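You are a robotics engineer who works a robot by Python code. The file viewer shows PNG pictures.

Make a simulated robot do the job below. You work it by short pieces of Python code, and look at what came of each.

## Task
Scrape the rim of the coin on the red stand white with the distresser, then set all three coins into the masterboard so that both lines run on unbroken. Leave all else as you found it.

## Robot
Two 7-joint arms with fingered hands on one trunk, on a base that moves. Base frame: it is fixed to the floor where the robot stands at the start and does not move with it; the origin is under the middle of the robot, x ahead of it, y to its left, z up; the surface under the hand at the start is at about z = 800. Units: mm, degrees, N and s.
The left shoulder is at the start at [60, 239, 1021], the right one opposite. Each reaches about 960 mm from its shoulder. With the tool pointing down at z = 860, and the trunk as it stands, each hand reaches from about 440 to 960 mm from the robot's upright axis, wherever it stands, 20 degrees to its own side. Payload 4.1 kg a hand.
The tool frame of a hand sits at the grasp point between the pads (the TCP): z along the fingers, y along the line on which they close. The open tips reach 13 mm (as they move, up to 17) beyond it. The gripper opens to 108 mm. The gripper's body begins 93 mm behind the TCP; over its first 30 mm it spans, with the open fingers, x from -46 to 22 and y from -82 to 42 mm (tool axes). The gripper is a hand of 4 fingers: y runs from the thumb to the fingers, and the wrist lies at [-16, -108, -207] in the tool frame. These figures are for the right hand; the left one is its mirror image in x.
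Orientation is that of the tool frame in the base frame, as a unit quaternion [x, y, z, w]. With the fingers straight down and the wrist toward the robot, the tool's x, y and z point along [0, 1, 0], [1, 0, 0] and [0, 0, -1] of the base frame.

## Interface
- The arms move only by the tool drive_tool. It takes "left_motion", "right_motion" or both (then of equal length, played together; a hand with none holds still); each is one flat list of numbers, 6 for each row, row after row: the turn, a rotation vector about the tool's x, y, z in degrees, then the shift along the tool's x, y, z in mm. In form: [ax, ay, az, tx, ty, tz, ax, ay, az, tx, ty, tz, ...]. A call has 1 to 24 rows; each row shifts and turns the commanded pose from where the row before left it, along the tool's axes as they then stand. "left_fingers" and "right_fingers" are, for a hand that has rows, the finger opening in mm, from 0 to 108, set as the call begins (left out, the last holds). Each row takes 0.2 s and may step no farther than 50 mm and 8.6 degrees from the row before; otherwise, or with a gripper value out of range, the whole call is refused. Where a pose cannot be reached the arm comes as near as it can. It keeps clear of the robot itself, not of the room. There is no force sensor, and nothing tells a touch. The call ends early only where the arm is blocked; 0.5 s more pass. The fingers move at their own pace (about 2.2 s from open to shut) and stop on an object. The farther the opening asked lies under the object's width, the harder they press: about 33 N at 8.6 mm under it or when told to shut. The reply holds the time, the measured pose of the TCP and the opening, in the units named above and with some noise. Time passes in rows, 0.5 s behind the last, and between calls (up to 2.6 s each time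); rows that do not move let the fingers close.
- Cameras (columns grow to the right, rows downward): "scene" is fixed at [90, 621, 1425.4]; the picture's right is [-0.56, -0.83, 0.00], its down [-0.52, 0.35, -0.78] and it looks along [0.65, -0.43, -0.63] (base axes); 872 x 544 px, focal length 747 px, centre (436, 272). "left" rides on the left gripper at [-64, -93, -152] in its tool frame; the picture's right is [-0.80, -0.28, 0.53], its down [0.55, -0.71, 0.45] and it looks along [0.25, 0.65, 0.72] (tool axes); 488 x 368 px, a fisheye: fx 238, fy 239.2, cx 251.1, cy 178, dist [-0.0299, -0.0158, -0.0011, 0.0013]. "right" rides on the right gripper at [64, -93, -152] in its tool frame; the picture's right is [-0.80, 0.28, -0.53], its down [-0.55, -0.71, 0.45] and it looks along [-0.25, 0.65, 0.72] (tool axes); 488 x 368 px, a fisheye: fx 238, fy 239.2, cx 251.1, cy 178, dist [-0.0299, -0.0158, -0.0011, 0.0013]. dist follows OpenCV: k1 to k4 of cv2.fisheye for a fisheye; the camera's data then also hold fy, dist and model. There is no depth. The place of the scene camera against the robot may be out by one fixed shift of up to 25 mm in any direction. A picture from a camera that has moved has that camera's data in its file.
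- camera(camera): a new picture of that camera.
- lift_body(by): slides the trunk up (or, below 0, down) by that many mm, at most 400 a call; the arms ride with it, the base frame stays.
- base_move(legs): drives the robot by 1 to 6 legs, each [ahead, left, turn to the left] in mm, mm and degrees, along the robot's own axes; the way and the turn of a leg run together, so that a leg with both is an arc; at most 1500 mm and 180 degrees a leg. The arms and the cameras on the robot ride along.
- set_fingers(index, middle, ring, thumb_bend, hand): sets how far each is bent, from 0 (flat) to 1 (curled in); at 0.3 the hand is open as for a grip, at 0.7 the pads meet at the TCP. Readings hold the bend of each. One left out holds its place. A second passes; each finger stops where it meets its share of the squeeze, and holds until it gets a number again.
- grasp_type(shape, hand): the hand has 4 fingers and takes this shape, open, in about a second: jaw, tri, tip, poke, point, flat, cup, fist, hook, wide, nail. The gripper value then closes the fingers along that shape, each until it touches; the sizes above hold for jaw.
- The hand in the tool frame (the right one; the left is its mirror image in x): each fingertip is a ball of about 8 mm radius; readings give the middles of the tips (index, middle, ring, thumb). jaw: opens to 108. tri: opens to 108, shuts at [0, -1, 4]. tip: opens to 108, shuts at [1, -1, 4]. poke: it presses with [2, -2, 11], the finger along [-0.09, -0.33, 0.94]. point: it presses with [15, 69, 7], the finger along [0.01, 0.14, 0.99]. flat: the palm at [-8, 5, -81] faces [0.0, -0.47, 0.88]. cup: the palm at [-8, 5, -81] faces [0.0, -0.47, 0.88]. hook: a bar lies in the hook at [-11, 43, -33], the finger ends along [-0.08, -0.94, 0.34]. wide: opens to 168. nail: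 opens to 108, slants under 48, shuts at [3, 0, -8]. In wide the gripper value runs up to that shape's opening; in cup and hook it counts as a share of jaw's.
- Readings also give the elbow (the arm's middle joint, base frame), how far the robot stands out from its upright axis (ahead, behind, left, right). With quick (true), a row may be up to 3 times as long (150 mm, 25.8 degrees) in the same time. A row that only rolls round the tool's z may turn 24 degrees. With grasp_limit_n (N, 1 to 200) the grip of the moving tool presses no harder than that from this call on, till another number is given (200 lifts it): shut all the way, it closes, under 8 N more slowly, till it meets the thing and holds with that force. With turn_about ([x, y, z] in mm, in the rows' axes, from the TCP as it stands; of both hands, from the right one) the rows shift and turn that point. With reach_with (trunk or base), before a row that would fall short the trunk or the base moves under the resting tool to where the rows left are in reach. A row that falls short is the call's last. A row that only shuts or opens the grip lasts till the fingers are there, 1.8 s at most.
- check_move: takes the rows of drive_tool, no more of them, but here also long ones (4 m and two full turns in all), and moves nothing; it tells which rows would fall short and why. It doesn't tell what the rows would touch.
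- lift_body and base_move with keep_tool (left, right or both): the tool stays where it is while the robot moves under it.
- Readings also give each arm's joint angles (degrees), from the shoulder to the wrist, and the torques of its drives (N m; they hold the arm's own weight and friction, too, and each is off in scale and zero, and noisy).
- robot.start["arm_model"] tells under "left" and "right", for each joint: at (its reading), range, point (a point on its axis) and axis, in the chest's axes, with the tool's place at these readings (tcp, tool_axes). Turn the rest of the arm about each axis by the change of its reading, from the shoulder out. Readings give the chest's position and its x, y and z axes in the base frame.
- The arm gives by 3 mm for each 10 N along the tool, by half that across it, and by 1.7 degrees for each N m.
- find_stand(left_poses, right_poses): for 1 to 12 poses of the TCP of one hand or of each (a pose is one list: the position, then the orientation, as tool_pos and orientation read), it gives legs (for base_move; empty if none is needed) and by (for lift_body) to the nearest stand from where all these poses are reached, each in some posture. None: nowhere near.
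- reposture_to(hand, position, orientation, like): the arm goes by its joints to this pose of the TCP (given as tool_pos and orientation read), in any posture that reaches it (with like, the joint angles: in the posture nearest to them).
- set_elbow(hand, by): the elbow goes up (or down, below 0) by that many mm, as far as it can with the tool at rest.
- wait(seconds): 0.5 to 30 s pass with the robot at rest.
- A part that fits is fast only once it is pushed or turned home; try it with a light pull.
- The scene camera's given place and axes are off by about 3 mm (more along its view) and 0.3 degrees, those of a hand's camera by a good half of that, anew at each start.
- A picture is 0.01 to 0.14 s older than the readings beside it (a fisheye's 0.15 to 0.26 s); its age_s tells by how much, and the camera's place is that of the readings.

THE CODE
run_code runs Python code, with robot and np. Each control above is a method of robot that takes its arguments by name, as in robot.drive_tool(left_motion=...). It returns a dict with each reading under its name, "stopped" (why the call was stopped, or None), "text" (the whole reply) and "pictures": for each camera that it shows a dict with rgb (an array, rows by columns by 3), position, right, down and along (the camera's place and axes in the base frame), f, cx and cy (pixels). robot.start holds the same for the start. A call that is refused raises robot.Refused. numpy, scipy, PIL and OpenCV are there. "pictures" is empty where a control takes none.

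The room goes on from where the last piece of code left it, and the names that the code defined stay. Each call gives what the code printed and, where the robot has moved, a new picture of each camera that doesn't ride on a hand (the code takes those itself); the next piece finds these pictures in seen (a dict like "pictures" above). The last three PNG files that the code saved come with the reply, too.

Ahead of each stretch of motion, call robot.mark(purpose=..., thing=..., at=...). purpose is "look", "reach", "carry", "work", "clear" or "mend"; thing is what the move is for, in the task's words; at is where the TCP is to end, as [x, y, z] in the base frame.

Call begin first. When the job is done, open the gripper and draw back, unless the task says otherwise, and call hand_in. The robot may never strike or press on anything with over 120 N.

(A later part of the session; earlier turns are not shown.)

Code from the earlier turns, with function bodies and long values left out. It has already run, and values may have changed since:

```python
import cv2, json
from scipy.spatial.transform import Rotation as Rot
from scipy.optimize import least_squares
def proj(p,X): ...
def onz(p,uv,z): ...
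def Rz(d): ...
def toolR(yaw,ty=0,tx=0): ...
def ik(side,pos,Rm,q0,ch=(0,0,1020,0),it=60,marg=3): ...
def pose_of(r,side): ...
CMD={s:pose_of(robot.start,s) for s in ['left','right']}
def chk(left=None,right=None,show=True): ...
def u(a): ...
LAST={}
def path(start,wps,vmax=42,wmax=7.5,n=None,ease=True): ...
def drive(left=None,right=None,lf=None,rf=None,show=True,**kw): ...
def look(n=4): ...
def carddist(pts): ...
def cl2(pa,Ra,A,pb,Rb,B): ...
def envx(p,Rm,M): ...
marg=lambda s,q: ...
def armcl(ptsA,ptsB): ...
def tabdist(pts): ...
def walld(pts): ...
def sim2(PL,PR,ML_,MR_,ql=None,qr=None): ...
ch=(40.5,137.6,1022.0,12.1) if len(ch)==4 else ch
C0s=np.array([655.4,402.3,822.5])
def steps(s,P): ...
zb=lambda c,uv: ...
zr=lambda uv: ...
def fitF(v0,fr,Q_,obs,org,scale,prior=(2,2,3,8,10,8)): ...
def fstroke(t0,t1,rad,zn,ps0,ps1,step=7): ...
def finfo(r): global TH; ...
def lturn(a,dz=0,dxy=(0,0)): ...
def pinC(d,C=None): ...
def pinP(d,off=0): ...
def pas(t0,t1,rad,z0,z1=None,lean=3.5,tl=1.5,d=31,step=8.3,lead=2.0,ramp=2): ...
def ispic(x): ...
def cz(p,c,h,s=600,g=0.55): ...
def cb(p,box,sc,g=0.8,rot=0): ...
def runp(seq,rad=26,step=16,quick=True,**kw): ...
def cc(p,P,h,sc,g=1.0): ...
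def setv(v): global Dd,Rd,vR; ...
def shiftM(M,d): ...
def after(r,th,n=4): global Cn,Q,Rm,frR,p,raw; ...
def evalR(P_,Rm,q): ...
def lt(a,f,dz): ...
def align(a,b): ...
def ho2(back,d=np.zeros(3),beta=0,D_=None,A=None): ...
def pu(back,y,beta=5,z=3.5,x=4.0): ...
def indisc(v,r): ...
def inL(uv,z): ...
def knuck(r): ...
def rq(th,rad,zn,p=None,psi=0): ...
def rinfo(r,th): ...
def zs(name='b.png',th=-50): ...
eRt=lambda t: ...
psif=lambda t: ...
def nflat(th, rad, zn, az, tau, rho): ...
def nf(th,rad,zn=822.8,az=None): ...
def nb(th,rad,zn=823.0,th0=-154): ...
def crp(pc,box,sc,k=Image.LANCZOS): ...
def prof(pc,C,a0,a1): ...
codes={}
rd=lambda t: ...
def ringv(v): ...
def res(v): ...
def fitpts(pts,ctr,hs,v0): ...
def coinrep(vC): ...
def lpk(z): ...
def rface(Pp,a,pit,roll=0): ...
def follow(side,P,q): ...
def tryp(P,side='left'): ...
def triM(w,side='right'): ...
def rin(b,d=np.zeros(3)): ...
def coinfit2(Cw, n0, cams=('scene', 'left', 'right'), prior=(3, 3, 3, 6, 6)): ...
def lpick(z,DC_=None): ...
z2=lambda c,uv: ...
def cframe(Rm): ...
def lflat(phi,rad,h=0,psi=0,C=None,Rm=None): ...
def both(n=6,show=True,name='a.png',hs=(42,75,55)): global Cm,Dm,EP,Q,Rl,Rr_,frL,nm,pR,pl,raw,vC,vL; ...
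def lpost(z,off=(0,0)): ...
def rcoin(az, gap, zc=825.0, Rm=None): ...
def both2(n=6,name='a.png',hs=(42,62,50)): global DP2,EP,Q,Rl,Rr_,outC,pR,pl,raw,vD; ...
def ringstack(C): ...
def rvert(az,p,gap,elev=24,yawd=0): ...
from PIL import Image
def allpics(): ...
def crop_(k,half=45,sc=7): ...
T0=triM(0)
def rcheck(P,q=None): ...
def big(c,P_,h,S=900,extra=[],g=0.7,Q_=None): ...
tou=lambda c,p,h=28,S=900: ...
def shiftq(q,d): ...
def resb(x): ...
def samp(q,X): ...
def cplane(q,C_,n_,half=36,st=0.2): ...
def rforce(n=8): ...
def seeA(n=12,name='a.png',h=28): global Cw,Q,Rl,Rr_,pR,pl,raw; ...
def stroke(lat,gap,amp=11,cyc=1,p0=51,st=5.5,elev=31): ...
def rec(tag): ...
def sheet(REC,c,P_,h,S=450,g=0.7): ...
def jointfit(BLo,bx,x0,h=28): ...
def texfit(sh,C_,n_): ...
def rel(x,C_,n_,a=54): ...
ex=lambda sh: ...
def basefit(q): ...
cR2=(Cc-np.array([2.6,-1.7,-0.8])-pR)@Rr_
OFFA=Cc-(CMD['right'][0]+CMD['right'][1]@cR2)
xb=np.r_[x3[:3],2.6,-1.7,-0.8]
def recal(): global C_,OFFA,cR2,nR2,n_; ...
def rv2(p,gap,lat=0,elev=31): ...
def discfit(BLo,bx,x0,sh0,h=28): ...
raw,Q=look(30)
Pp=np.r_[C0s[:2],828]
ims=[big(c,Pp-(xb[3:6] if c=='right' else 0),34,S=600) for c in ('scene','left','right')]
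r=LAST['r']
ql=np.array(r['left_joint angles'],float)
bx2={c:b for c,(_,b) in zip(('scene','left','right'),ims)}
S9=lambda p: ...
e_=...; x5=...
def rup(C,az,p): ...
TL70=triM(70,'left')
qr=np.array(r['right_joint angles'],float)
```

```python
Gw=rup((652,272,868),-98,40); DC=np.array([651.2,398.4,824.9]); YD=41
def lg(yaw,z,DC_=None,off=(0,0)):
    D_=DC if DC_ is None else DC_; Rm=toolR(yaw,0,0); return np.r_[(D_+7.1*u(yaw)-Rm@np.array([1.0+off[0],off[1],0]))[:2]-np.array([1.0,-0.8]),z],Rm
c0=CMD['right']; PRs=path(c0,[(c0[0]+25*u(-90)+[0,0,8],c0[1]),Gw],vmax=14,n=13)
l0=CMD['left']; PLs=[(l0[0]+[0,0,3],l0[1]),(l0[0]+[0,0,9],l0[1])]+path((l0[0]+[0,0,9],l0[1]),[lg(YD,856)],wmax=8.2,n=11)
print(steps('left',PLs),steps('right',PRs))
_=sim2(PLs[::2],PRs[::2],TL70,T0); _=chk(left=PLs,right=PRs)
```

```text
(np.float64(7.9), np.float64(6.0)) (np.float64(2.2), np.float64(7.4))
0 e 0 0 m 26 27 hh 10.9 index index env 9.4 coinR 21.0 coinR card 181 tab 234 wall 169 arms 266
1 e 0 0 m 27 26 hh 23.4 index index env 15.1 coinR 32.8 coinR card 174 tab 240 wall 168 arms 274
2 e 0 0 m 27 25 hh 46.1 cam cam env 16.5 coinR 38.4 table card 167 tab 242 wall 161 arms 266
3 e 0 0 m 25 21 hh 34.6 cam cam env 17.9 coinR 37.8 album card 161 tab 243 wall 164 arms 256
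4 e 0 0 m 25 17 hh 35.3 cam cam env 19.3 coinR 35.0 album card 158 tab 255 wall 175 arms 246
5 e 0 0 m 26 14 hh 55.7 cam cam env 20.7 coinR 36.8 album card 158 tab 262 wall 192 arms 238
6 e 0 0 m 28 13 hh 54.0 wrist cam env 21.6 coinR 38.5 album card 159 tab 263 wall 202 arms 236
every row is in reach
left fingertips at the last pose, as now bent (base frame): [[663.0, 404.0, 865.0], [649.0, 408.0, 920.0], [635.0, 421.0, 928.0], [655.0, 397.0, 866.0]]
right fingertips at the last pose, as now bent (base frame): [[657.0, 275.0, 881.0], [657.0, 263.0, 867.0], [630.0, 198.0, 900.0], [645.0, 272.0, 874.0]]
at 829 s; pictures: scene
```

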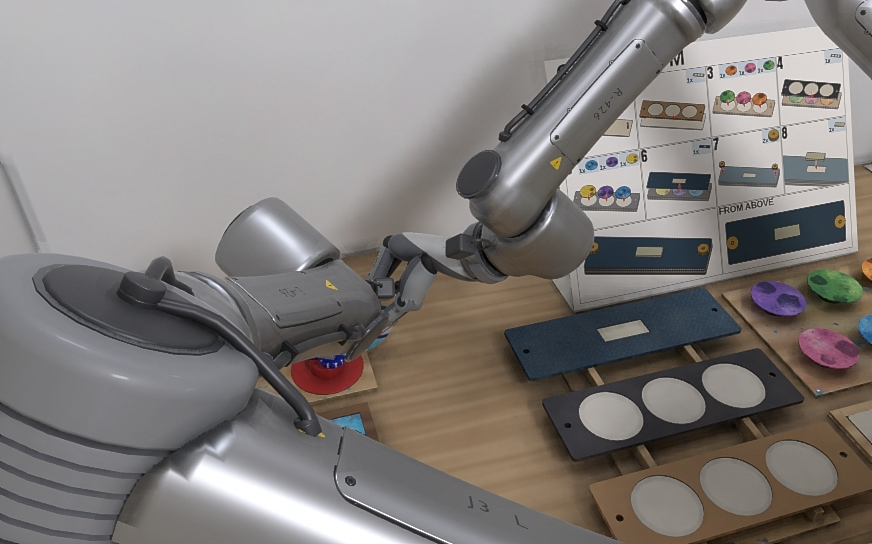

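```python
robot.mark(purpose='mend',thing='distresser, that slipped onto the red post',at=lg(YD,829)[0].round().tolist())
r=drive(left=PLs,right=PRs,show=False)
r=robot.grasp_type(shape='tri',hand='left'); LAST['r']=r
r=drive(left=[lg(YD,z) for z in (854,851,848,845,843,842)],lf=64,grasp_limit_n=5)
raw,Q=look(10); pl,Rl=pose_of(r,'left'); pR,Rr_=pose_of(r,'right')
ims=[big(c,DC+7*u(YD),36,S=600) for c in ('scene','left','right')]; bx2={c:b for c,(_,b) in zip(('scene','left','right'),ims)}
Image.fromarray(np.hstack([a for a,_ in ims])).save('a.png')
```

```text
t 835.3 stopped None chest [41.1, 136.2, 1012.0]
left [657.3 403.1 842.7] err [ 1.1 -0.   0.7] rot [ 0.   0.  -0.2] w 64.2 tips [[-9.6, 38.6, 4.4], [8.3, 39.6, 4.4], [27.4, -7.4, -59.8], [4.1, -40.2, 3.4]] bend [0.46, 0.46, 0.95, 0.46] 
   q [112.0, 49.1, -114.1, 117.0, 67.7, -71.0, 124.4] tau [21.95, 5.73, 9.93, -3.07, -1.18, -0.52, 0.16]
at 835 s; pictures: scene, a.png
```

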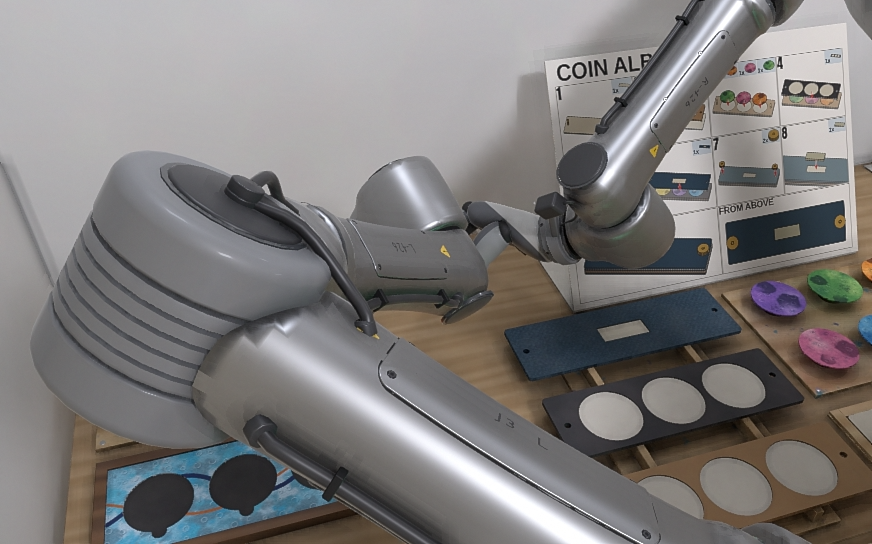

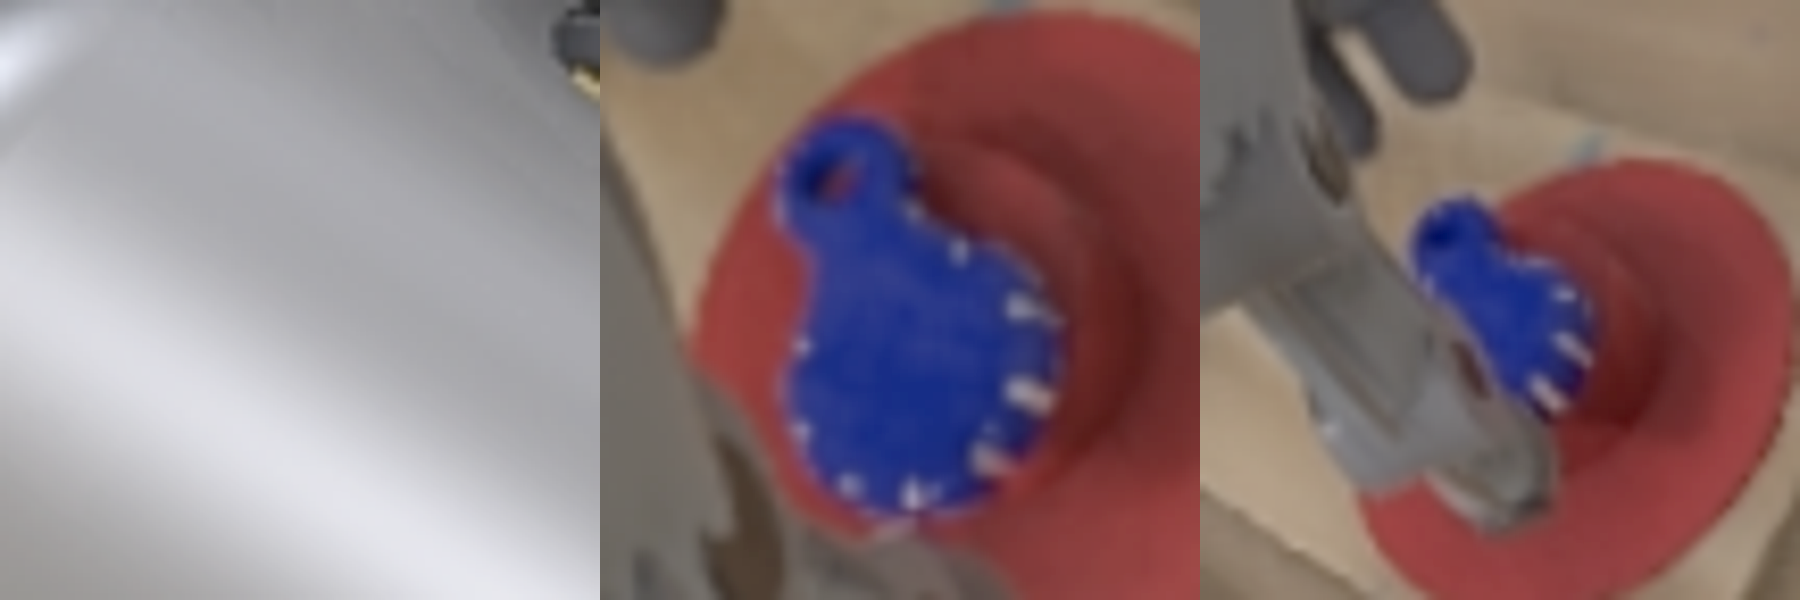

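```python
x6,e_,ptf=discfit({'left':{126:S9((360,250)),90:S9((422,303)),54:S9((422,388)),18:S9((387,458)),-18:S9((315,492)),-54:S9((250,486)),-90:S9((201,432)),-126:S9((202,346))},'right':{90:S9((362,292)),54:S9((366,343)),18:S9((340,385))}},bx2,np.array([651,398,824.9,-139,0,0]),np.array([1.5,-1.5,-1.0]),h=36)
print(x6.round(1),e_,basefit(Q['left']))
x7,e_=jointfit({'left':{126:S9((360,250)),90:S9((422,303)),54:S9((422,388)),18:S9((387,458)),-18:S9((315,492)),-54:S9((250,486)),-90:S9((201,432)),-126:S9((202,346))}},bx2,np.array([651,398,-139,0,0,0.]),h=36); print(x7.round(1),e_)
uvh=np.array(S9((240,172)))*72/900-0.5+np.array(bx2['left'][:2]); Hh=onz(Q['left'],uvh,828.0)[0]; print('hole',Hh,np.degrees(np.arctan2(*(Hh[:2]-x7[:2])[::-1])),np.linalg.norm(Hh[:2]-x7[:2]))
print('disc in left',(np.r_[x7[:2],824.9]-pl)@Rl,'ring',(np.r_[Hh[:2],824.9]-pl)@Rl)
```

```text
[ 650.2  399.2  826.  -139.5    4.    -4.     1.8   -1.1   -0.4] 0.8213063411016422 (array([656.6, 402.7]), np.int64(32))
[ 650.1  399.6 -138.8    0.     0.     0. ] 1.0445780958877369
hole [669.  414.8 828. ] 38.8635701807338 24.25346959213152
disc in left [ 2.  -7.8 17.8] ring [ 1.2 16.5 17.8]
at 835 s; pictures: none, as the robot has not moved
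```

```python
l0=CMD['left']; dxy=l0[1]@np.array([1.4,-0.5,0])
P=[(np.r_[(l0[0]+dxy*f)[:2],z],l0[1]) for f,z in ((0.5,838),(1,833),(1,829.5),(1,827.6),(1,827.6))]
r=drive(left=P,lf=60,grasp_limit_n=4)
r=drive(left=[CMD['left']]*6,lf=36,grasp_limit_n=4)
raw,Q=look(8); pl,Rl=pose_of(r,'left')
ims=[big(c,DC+7*u(YD),36,S=900) for c in ('left','right')]; bx2={c:b for c,(_,b) in zip(('left','right'),ims)}
Image.fromarray(np.hstack([a for a,_ in ims])).save('a.png')
```

```text
t 836.8 stopped None chest [41.1, 136.1, 1012.0]
left [655.7 404.4 828.6] err [0.8 0.6 1. ] rot [ 0.   0.  -0.2] w 59.9 tips [[-8.9, 36.8, 4.7], [10.0, 37.2, 4.3], [27.4, -7.4, -59.8], [3.8, -38.2, 2.4]] bend [0.48, 0.48, 0.95, 0.48] 
   q [110.4, 48.6, -114.4, 116.9, 65.9, -70.8, 125.5] tau [22.57, 6.48, 10.35, -3.12, -1.07, -0.53, 0.18]
t 839.1 stopped None chest [41.1, 136.1, 1012.0]
left [655.3 404.6 828.7] err [0.4 0.8 1.1] rot [ 0.   0.  -0.2] w 40.8 tips [[-10.1, 27.9, 4.0], [9.7, 28.0, 4.7], [27.2, -7.3, -67.5], [1.7, -28.8, 3.2]] bend [0.55, 0.55, 0.99, 0.54] 
   q [110.4, 48.7, -114.4, 117.0, 65.9, -70.8, 125.5] tau [22.93, 5.85, 9.99, -2.93, -1.14, -0.53, 0.12]
at 839 s; pictures: scene, a.png
```

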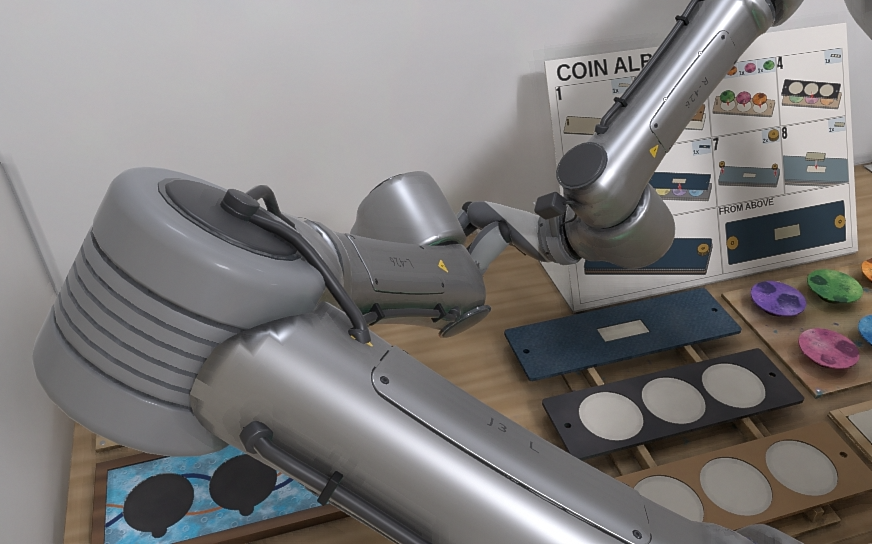

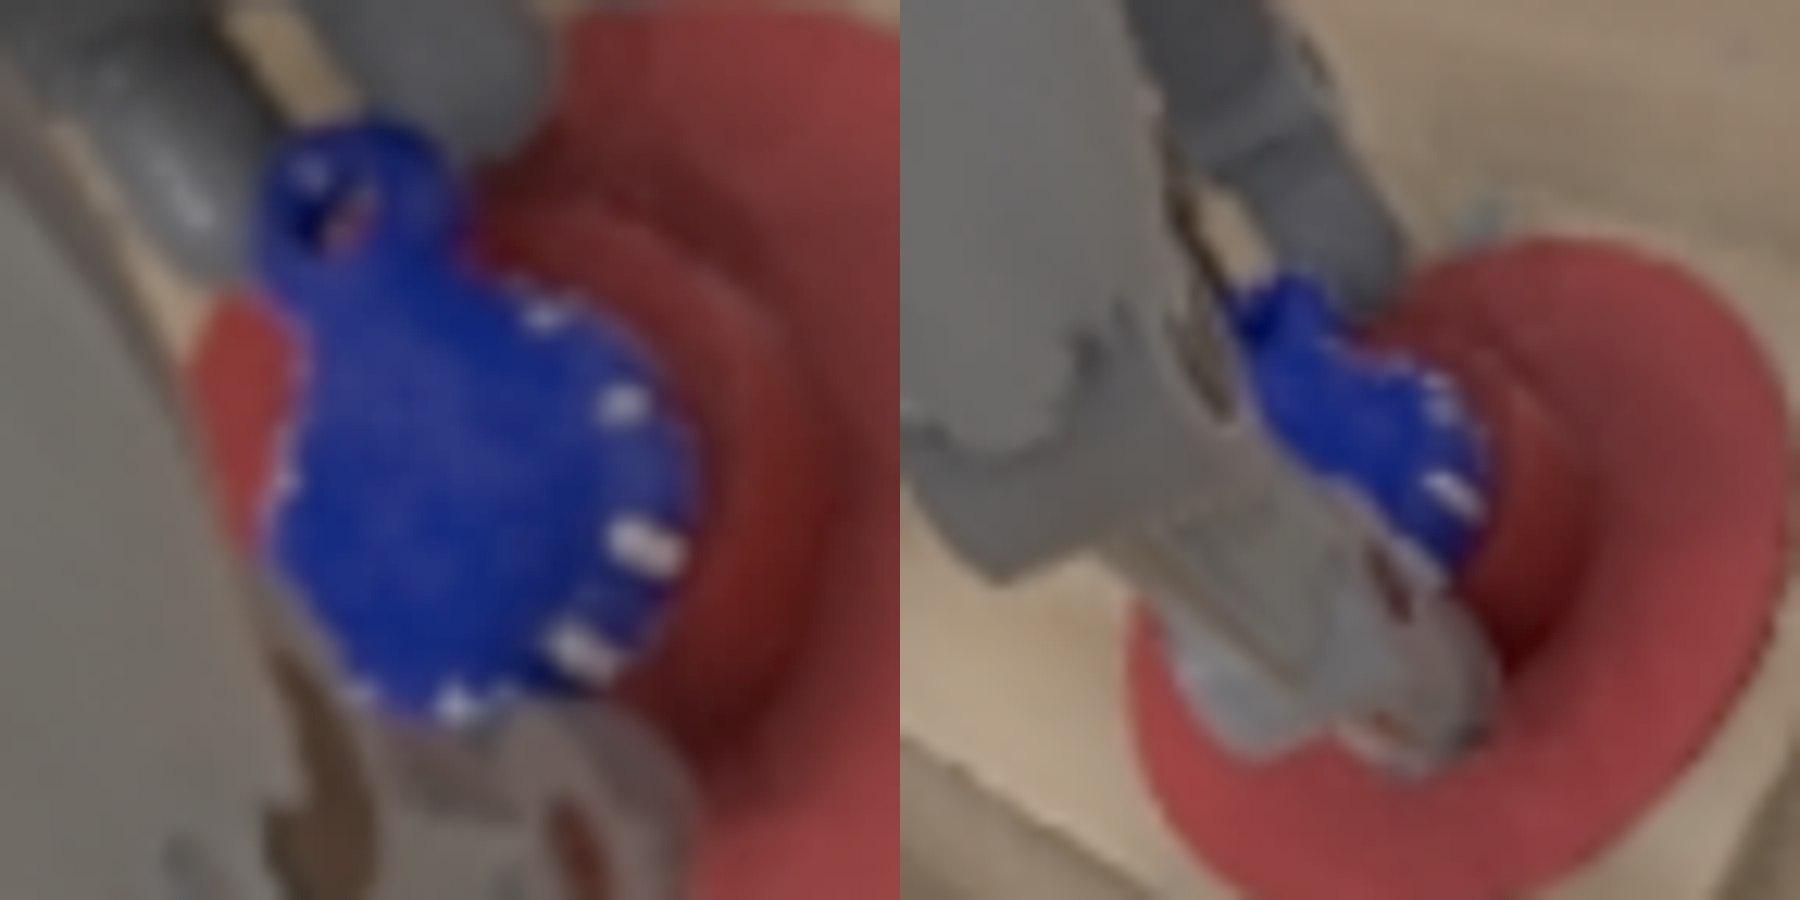

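```python
l0=CMD['left']
r=drive(left=[l0]*4,lf=30,grasp_limit_n=14,show=False); print(r['left_gripper_width'],r['left_fingertips'])
robot.mark(purpose='carry',thing='distresser',at=(l0[0]+[0,0,8]).round().tolist())
r=drive(left=[(l0[0]+[0,0,z],l0[1]) for z in (2,5,8)])
raw,Q=look(8); pl,Rl=pose_of(r,'left')
ims=[big(c,DC+7*u(YD)+[0,0,8],36,S=900) for c in ('left','right')]; bx2={c:b for c,(_,b) in zip(('left','right'),ims)}
Image.fromarray(np.hstack([a for a,_ in ims])).save('a.png')
```

```text
29.6 [[-9.5, 19.3, 3.6], [9.9, 20.6, 3.0], [27.2, -5.2, -70.1], [0.0, -17.5, 0.6]]
t 841.5 stopped None chest [40.1, 136.3, 1011.7]
left [655.7 403.3 836.6] err [ 0.8 -0.5  1. ] rot [ 0.   0.  -0.2] w 25.9 tips [[-9.5, 19.3, 3.6], [10.3, 20.4, 3.5], [27.2, -5.7, -67.5], [-0.1, -17.6, 2.1]] bend [0.62, 0.61, 1.0, 0.61] 
   q [111.1, 49.0, -113.9, 117.1, 66.8, -71.2, 124.9] tau [23.35, 5.85, 9.82, -3.1, -1.03, -0.66, 0.07]
at 842 s; pictures: scene, a.png
```

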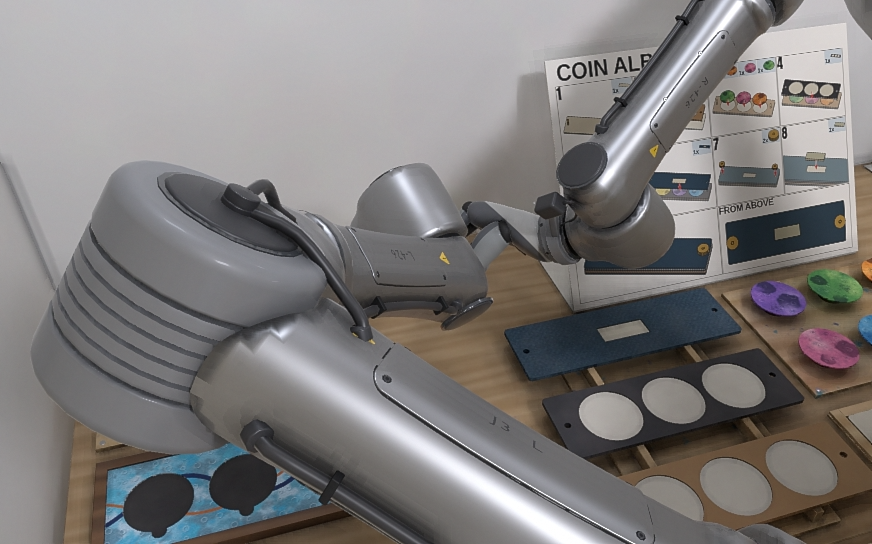

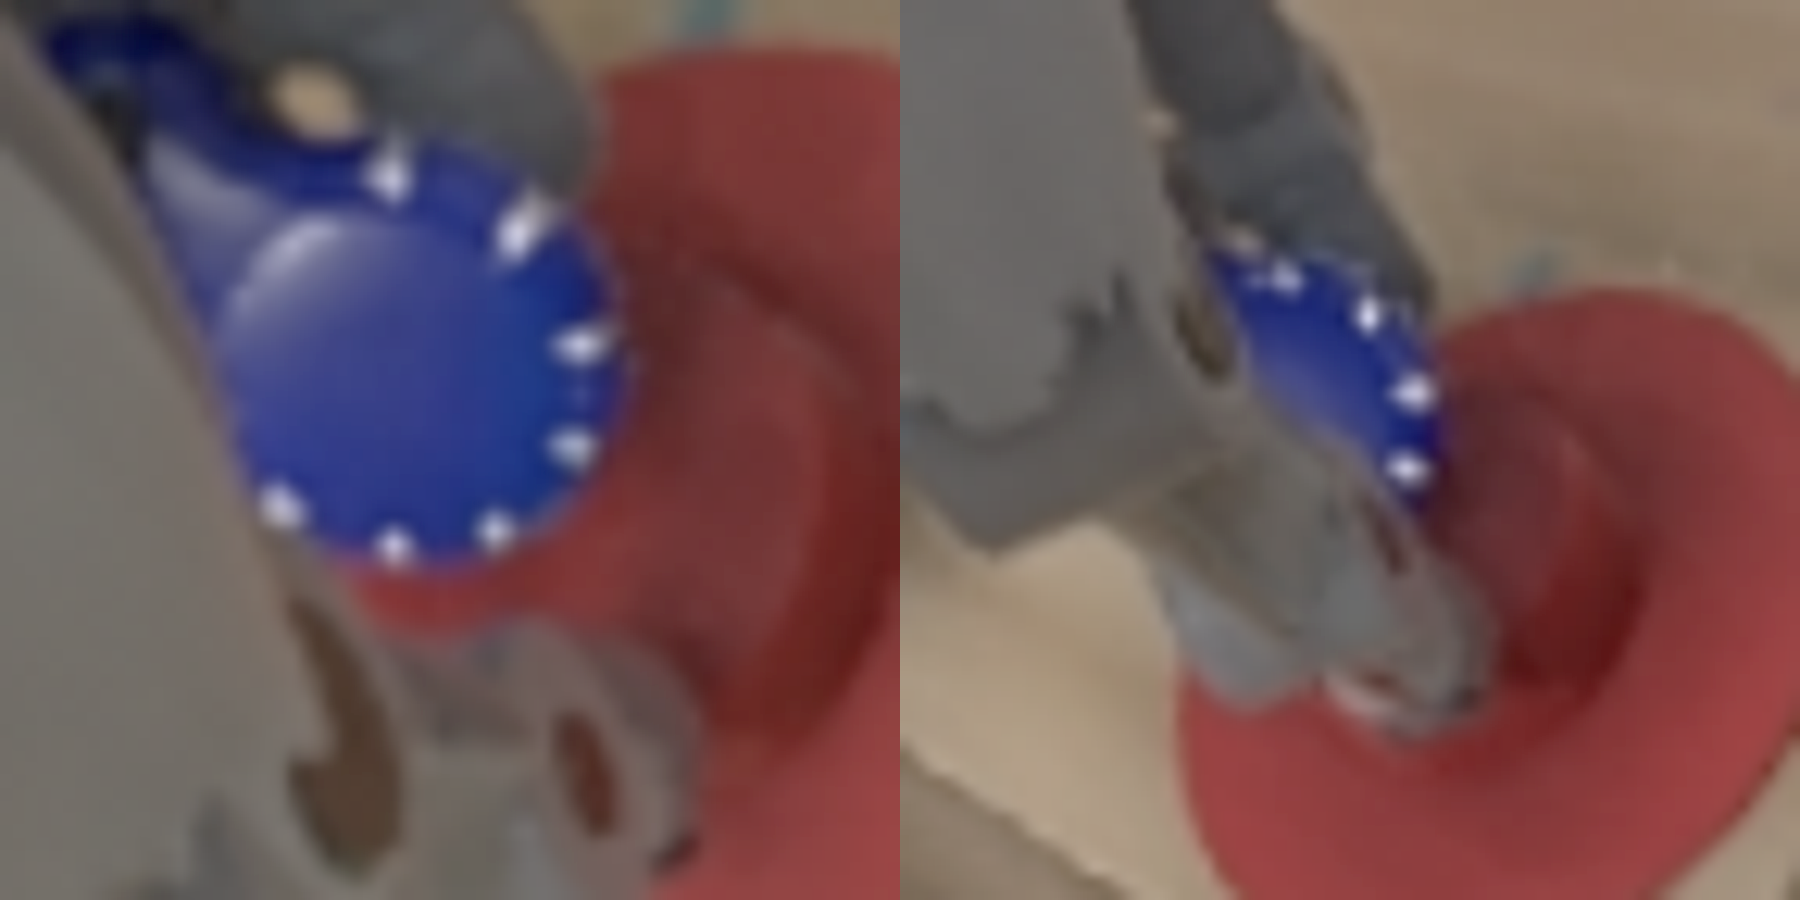

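```python
def discfit2(BLo,bx,x0,sh0,h=28,pri=(8,8,8,30,30,30),extra=None):
    tou=lambda c,p:(np.array(p,float))*2*h/900-0.5+np.array(bx[c][:2])
    RD=lambda x:Rz(x[3])@Rot.from_euler('yx',[x[4],x[5]],degrees=True).as_matrix()
    def pt(x,a,rr=12.9,z=2.4): return x[:3]+RD(x)@(rr*u(a)+[0,0,z])
    def resb(x):
        o=[]
        for c in BLo:
            q=Q[c] if c!='right' else shiftq(Q[c],x[6:9])
            for a,p in BLo[c].items():
                X=pt(x,180,24.5,2.0) if a=='hole' else pt(x,a)
                o.append((proj(q,X)[0]-tou(c,p))/(0.8 if a=='hole' else 0.4))
        return np.r_[np.concatenate(o),(x[6:9]-sh0)/0.7,(x[:6]-x0)/np.array(pri)]
    s=least_squares(resb,np.r_[x0,sh0]); return s.x,np.abs(s.fun).mean(),pt,RD
x8,e_,ptf,RD=discfit2({'left':{126:(390,180),90:(518,238),54:(580,343),18:(572,445),-18:(495,530),-54:(393,543),-90:(282,505),'hole':(115,100)},'right':{126:(385,275),90:(468,315),54:(512,392),18:(507,468)}},bx2,np.array([652,401,838,-139,35,0]),np.array([1.8,-1.1,-0.4]),h=36)
print(x8.round(1),e_)
for nm,X in (('centre',x8[:3]),('nose',ptf(x8,0,14.7,0)),('nose low',ptf(x8,0,14.7,-3.4)),('ring',ptf(x8,180,24.7,0)),('ring end',ptf(x8,180,32,0))): print(nm,X.round(1),'in left',((X-pl)@Rl).round(1))
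print('normal in left',RD(x8)[:,2]@Rl)
Image.fromarray(np.hstack([big(c,DC+7*u(YD)+[0,0,15],75,S=900)[0] for c in ('left','right')])).save('a.png')
```

```text
[ 662.1  408.2  836.3 -132.1   41.2   15.9    2.6   -1.6   -0.3] 0.7616561170236356
centre [662.1 408.2 836.3] in left [-0.5  8.   0.3]
nose [656.7 398.2 827. ] in left [-4.5 -2.6  9.6]
nose low [658.7 399.4 824.5] in left [-4.9 -0.3 12.1]
ring [671.3 425.  851.9] in left [  6.2  25.9 -15.3]
ring end [674.  429.9 856.6] in left [  8.2  31.2 -20. ]
normal in left [ 0.1 -0.7 -0.7]
at 842 s; pictures: a.png
```

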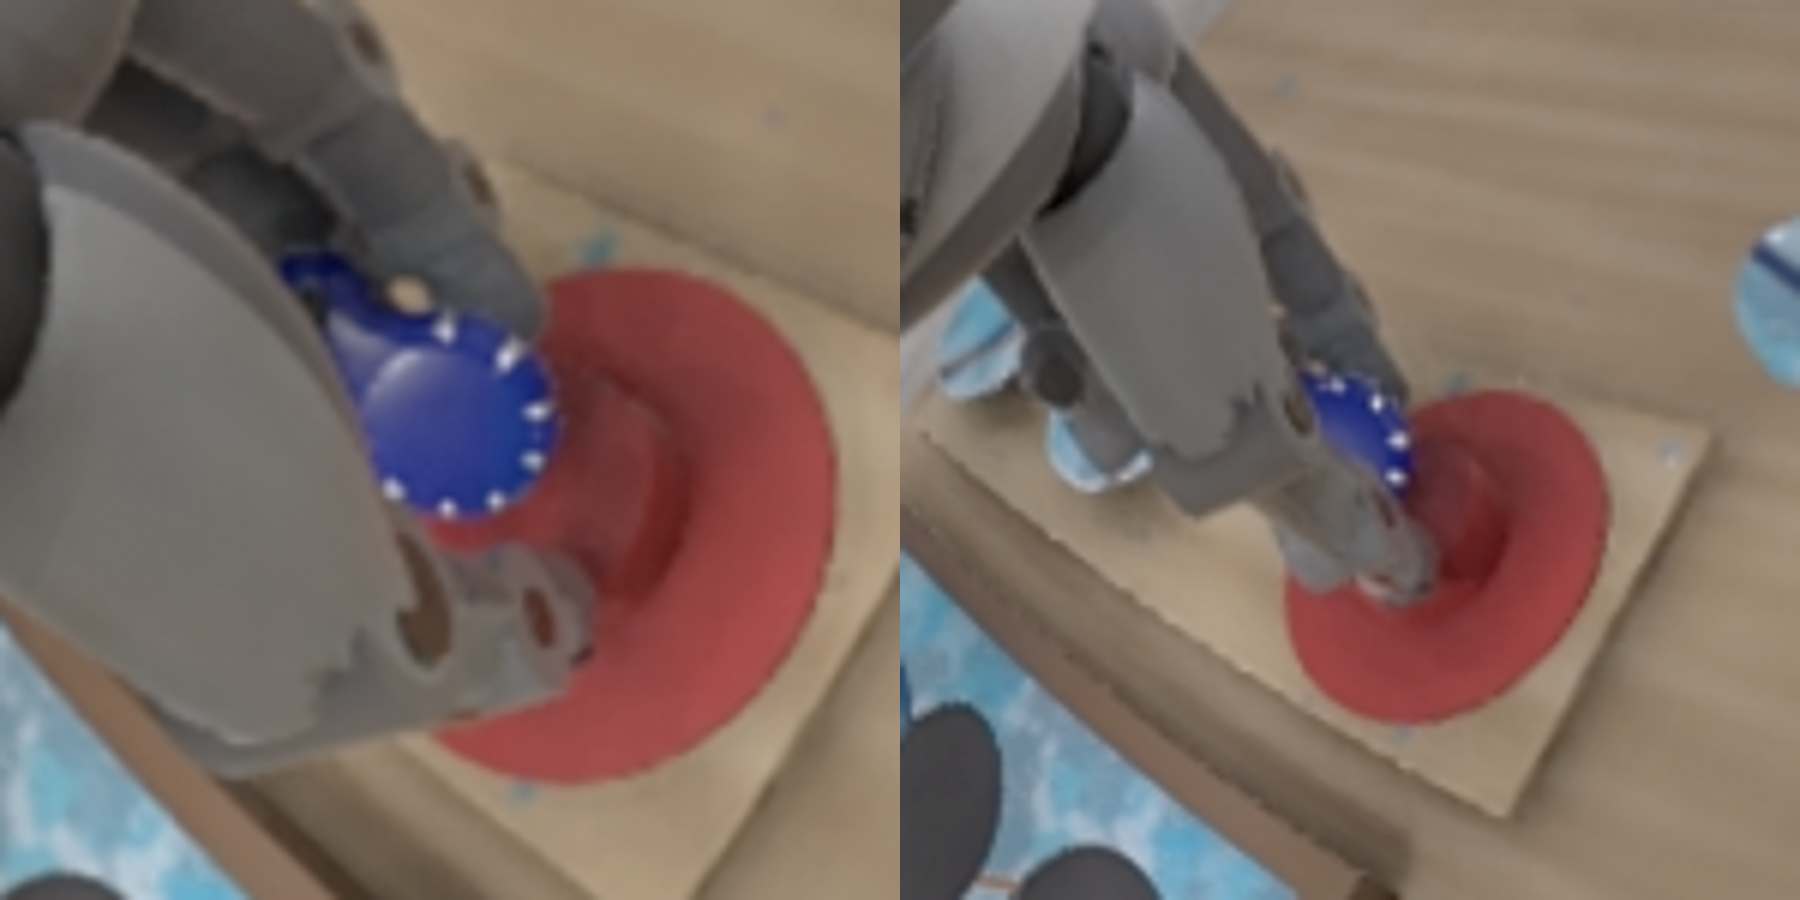

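```python
l0=CMD['left']
robot.mark(purpose='mend',thing='distresser, tilted between the fingers',at=l0[0].round().tolist())
r=drive(left=[l0]*5,lf=14,grasp_limit_n=4)
raw,Q=look(8); pl,Rl=pose_of(r,'left')
ims=[big(c,pl+[0,0,2],45,S=900) for c in ('left','right')]; bx2={c:b for c,(_,b) in zip(('left','right'),ims)}
Image.fromarray(np.hstack([a for a,_ in ims])).save('a.png')
```

```text
t 844.5 stopped None chest [40.1, 136.3, 1011.8]
left [656.1 402.9 836.7] err [ 1.2 -0.9  1.1] rot [ 0.   0.  -0.2] w 15.0 tips [[-9.3, 15.6, 3.6], [9.6, 15.3, 3.7], [27.3, -8.3, -60.1], [0.6, -15.8, 2.4]] bend [0.65, 0.65, 0.95, 0.65] 
   q [111.1, 48.9, -113.9, 117.0, 66.8, -71.2, 124.9] tau [22.38, 5.5, 10.2, -3.08, -1.14, -0.59, 0.09]
at 845 s; pictures: scene, a.png
```

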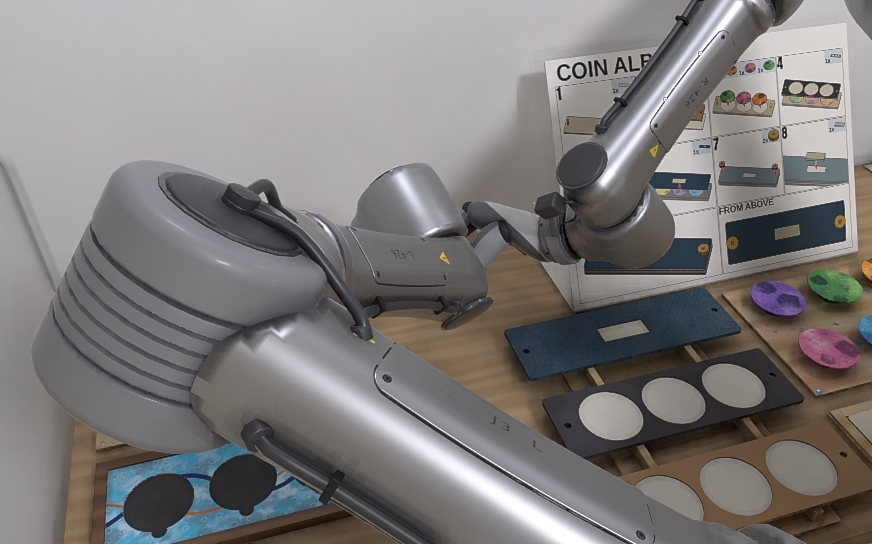

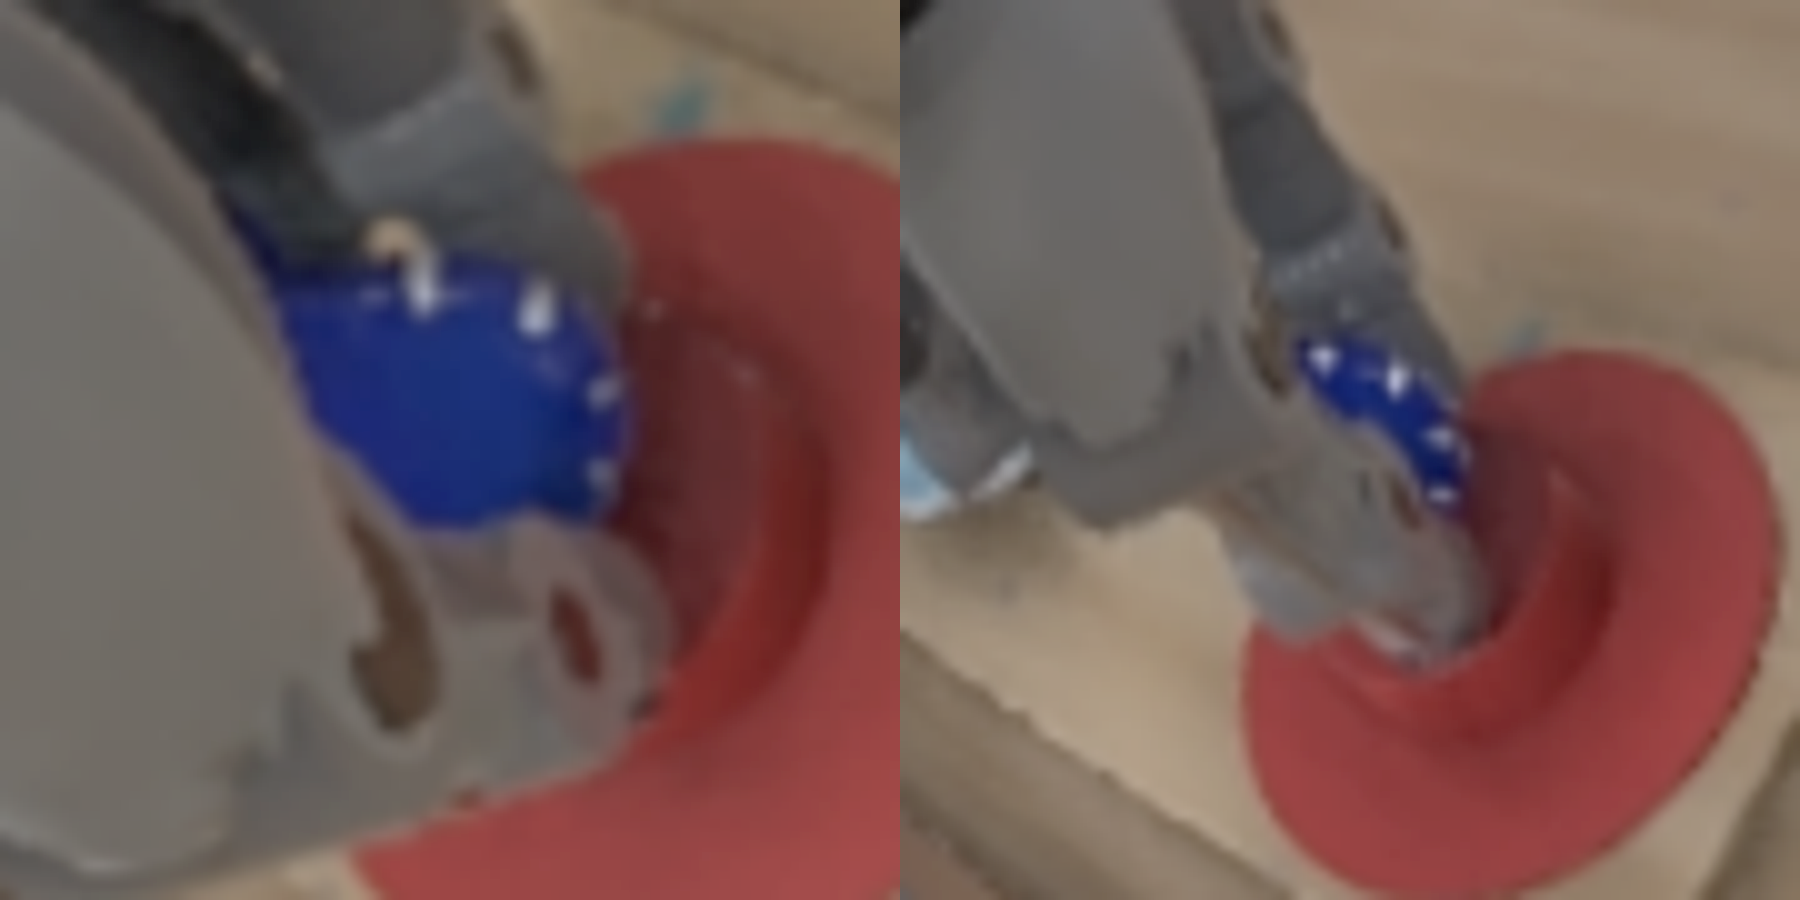

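```python
x8,e_,ptf,RD=discfit2({'left':{126:(423,292),90:(537,310),54:(602,388),18:(600,472)},'right':{126:(423,355),90:(497,378),54:(540,435),18:(542,495)}},bx2,np.array([659,405,837,-134,60,10]),np.array([2.3,-1.4,-0.4]),h=45,pri=(3,3,1,15,15,15))
def dinfo(x8):
    print(x8.round(1))
    for nm,X in (('centre',x8[:3]),('nose',ptf(x8,0,14.7,0)),('ring',ptf(x8,180,24.7,0))): print(nm,X.round(1),'in left',((X-pl)@Rl).round(1))
    print('normal in left',(RD(x8)[:,2]@Rl*100).round())
    tp=(pl+np.array(LAST['r']['left_fingertips'])[[0,1,3]]@Rl.T-x8[:3])@RD(x8); print('tips in disc frame',tp.round(1).tolist())
dinfo(x8); print(e_)
```

```text
[ 658.9  405.5  837.7 -126.1   53.    18.2    2.3   -1.4   -0.4]
centre [658.9 405.5 837.7] in left [ 0.1  3.8 -1. ]
nose [656.7 396.2 826.5] in left [-5.5 -4.  10.2]
ring [662.7 421.1 856.4] in left [  9.4  16.9 -19.7]
normal in left [  0. -82. -57.]
tips in disc frame [[0.8, 9.8, -12.3], [-6.2, -7.8, -12.0], [12.7, -5.7, 14.2]]
0.6593940612917057
at 845 s; pictures: none, as the robot has not moved
```

```python
l0=CMD['left']
r=drive(left=[(l0[0]+[0,0,z],l0[1]) for z in (2,3.5,4.5)],lf=10,grasp_limit_n=4,show=False); print(r['left_gripper_width'],r['left_fingertips'])
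r=drive(left=[(l0[0]+[0,0,5],l0[1])]*5,lf=0,grasp_limit_n=5)
raw,Q=look(8); pl,Rl=pose_of(r,'left')
ims=[big(c,pl+[0,0,0],45,S=900) for c in ('left','right')]; bx2={c:b for c,(_,b) in zip(('left','right'),ims)}
Image.fromarray(np.hstack([a for a,_ in ims])).save('a.png')
```

```text
11.2 [[-9.6, 12.4, 5.3], [8.9, 11.2, 3.5], [27.5, -8.3, -61.0], [-1.2, -11.8, 2.1]]
t 847.6 stopped None chest [40.1, 136.3, 1011.8]
left [655.9 403.7 841.6] err [ 1.  -0.1  1. ] rot [ 0.   0.  -0.2] w 0.3 tips [[-8.7, 5.7, 3.2], [9.0, 3.8, 4.1], [27.0, -6.0, -68.0], [-2.3, -3.5, 2.4]] bend [0.7, 0.71, 1.0, 0.7] 
   q [111.5, 49.3, -113.6, 117.1, 67.4, -71.4, 124.4] tau [22.88, 5.67, 10.18, -3.05, -1.17, -0.53, 0.15]
at 848 s; pictures: scene, a.png
```

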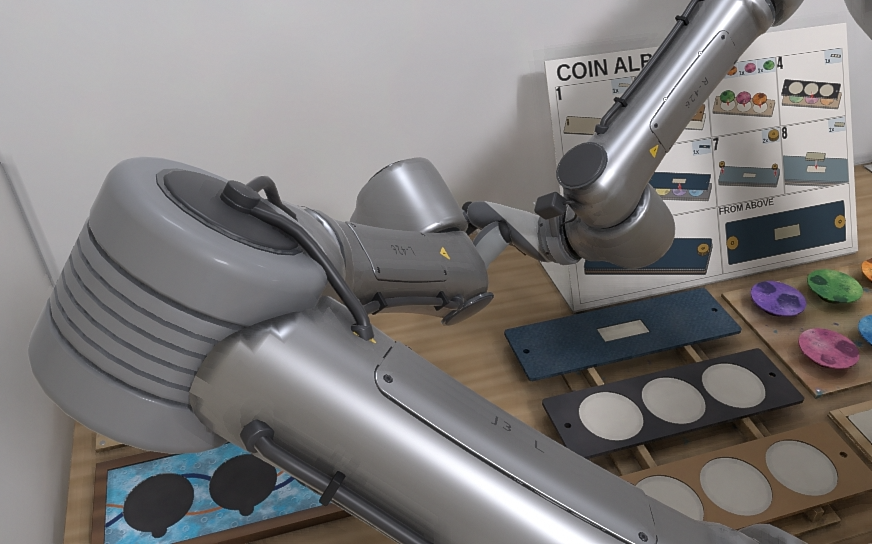

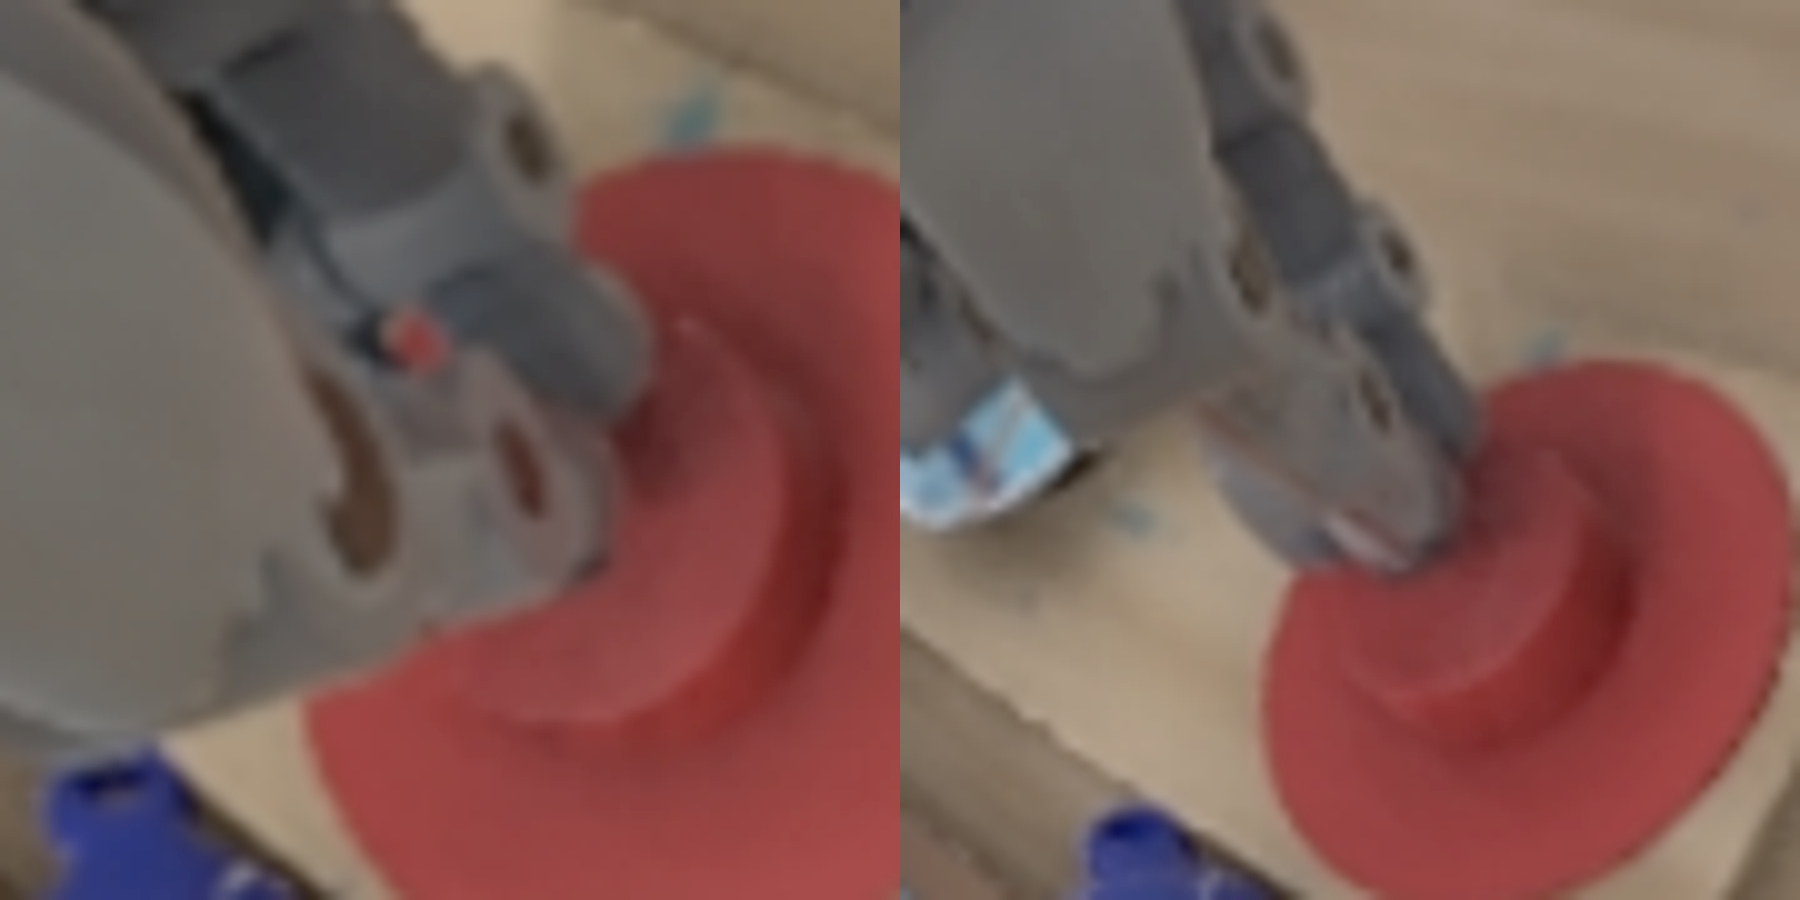

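```python
Image.fromarray(np.hstack([cv2.resize(Q[c]['rgb'],None,fx=1.9,fy=1.9,interpolation=cv2.INTER_CUBIC) for c in ('left','right')])).save('b.png')
Pg=np.array([600,400,810.])
ims=[big(c,Pg,40,S=900) for c in ('left','right')]; bx2={c:b for c,(_,b) in zip(('left','right'),ims)}
Image.fromarray(np.hstack([a for a,_ in ims])).save('a.png')
```

```text
at 848 s; pictures: b.png, a.png
```

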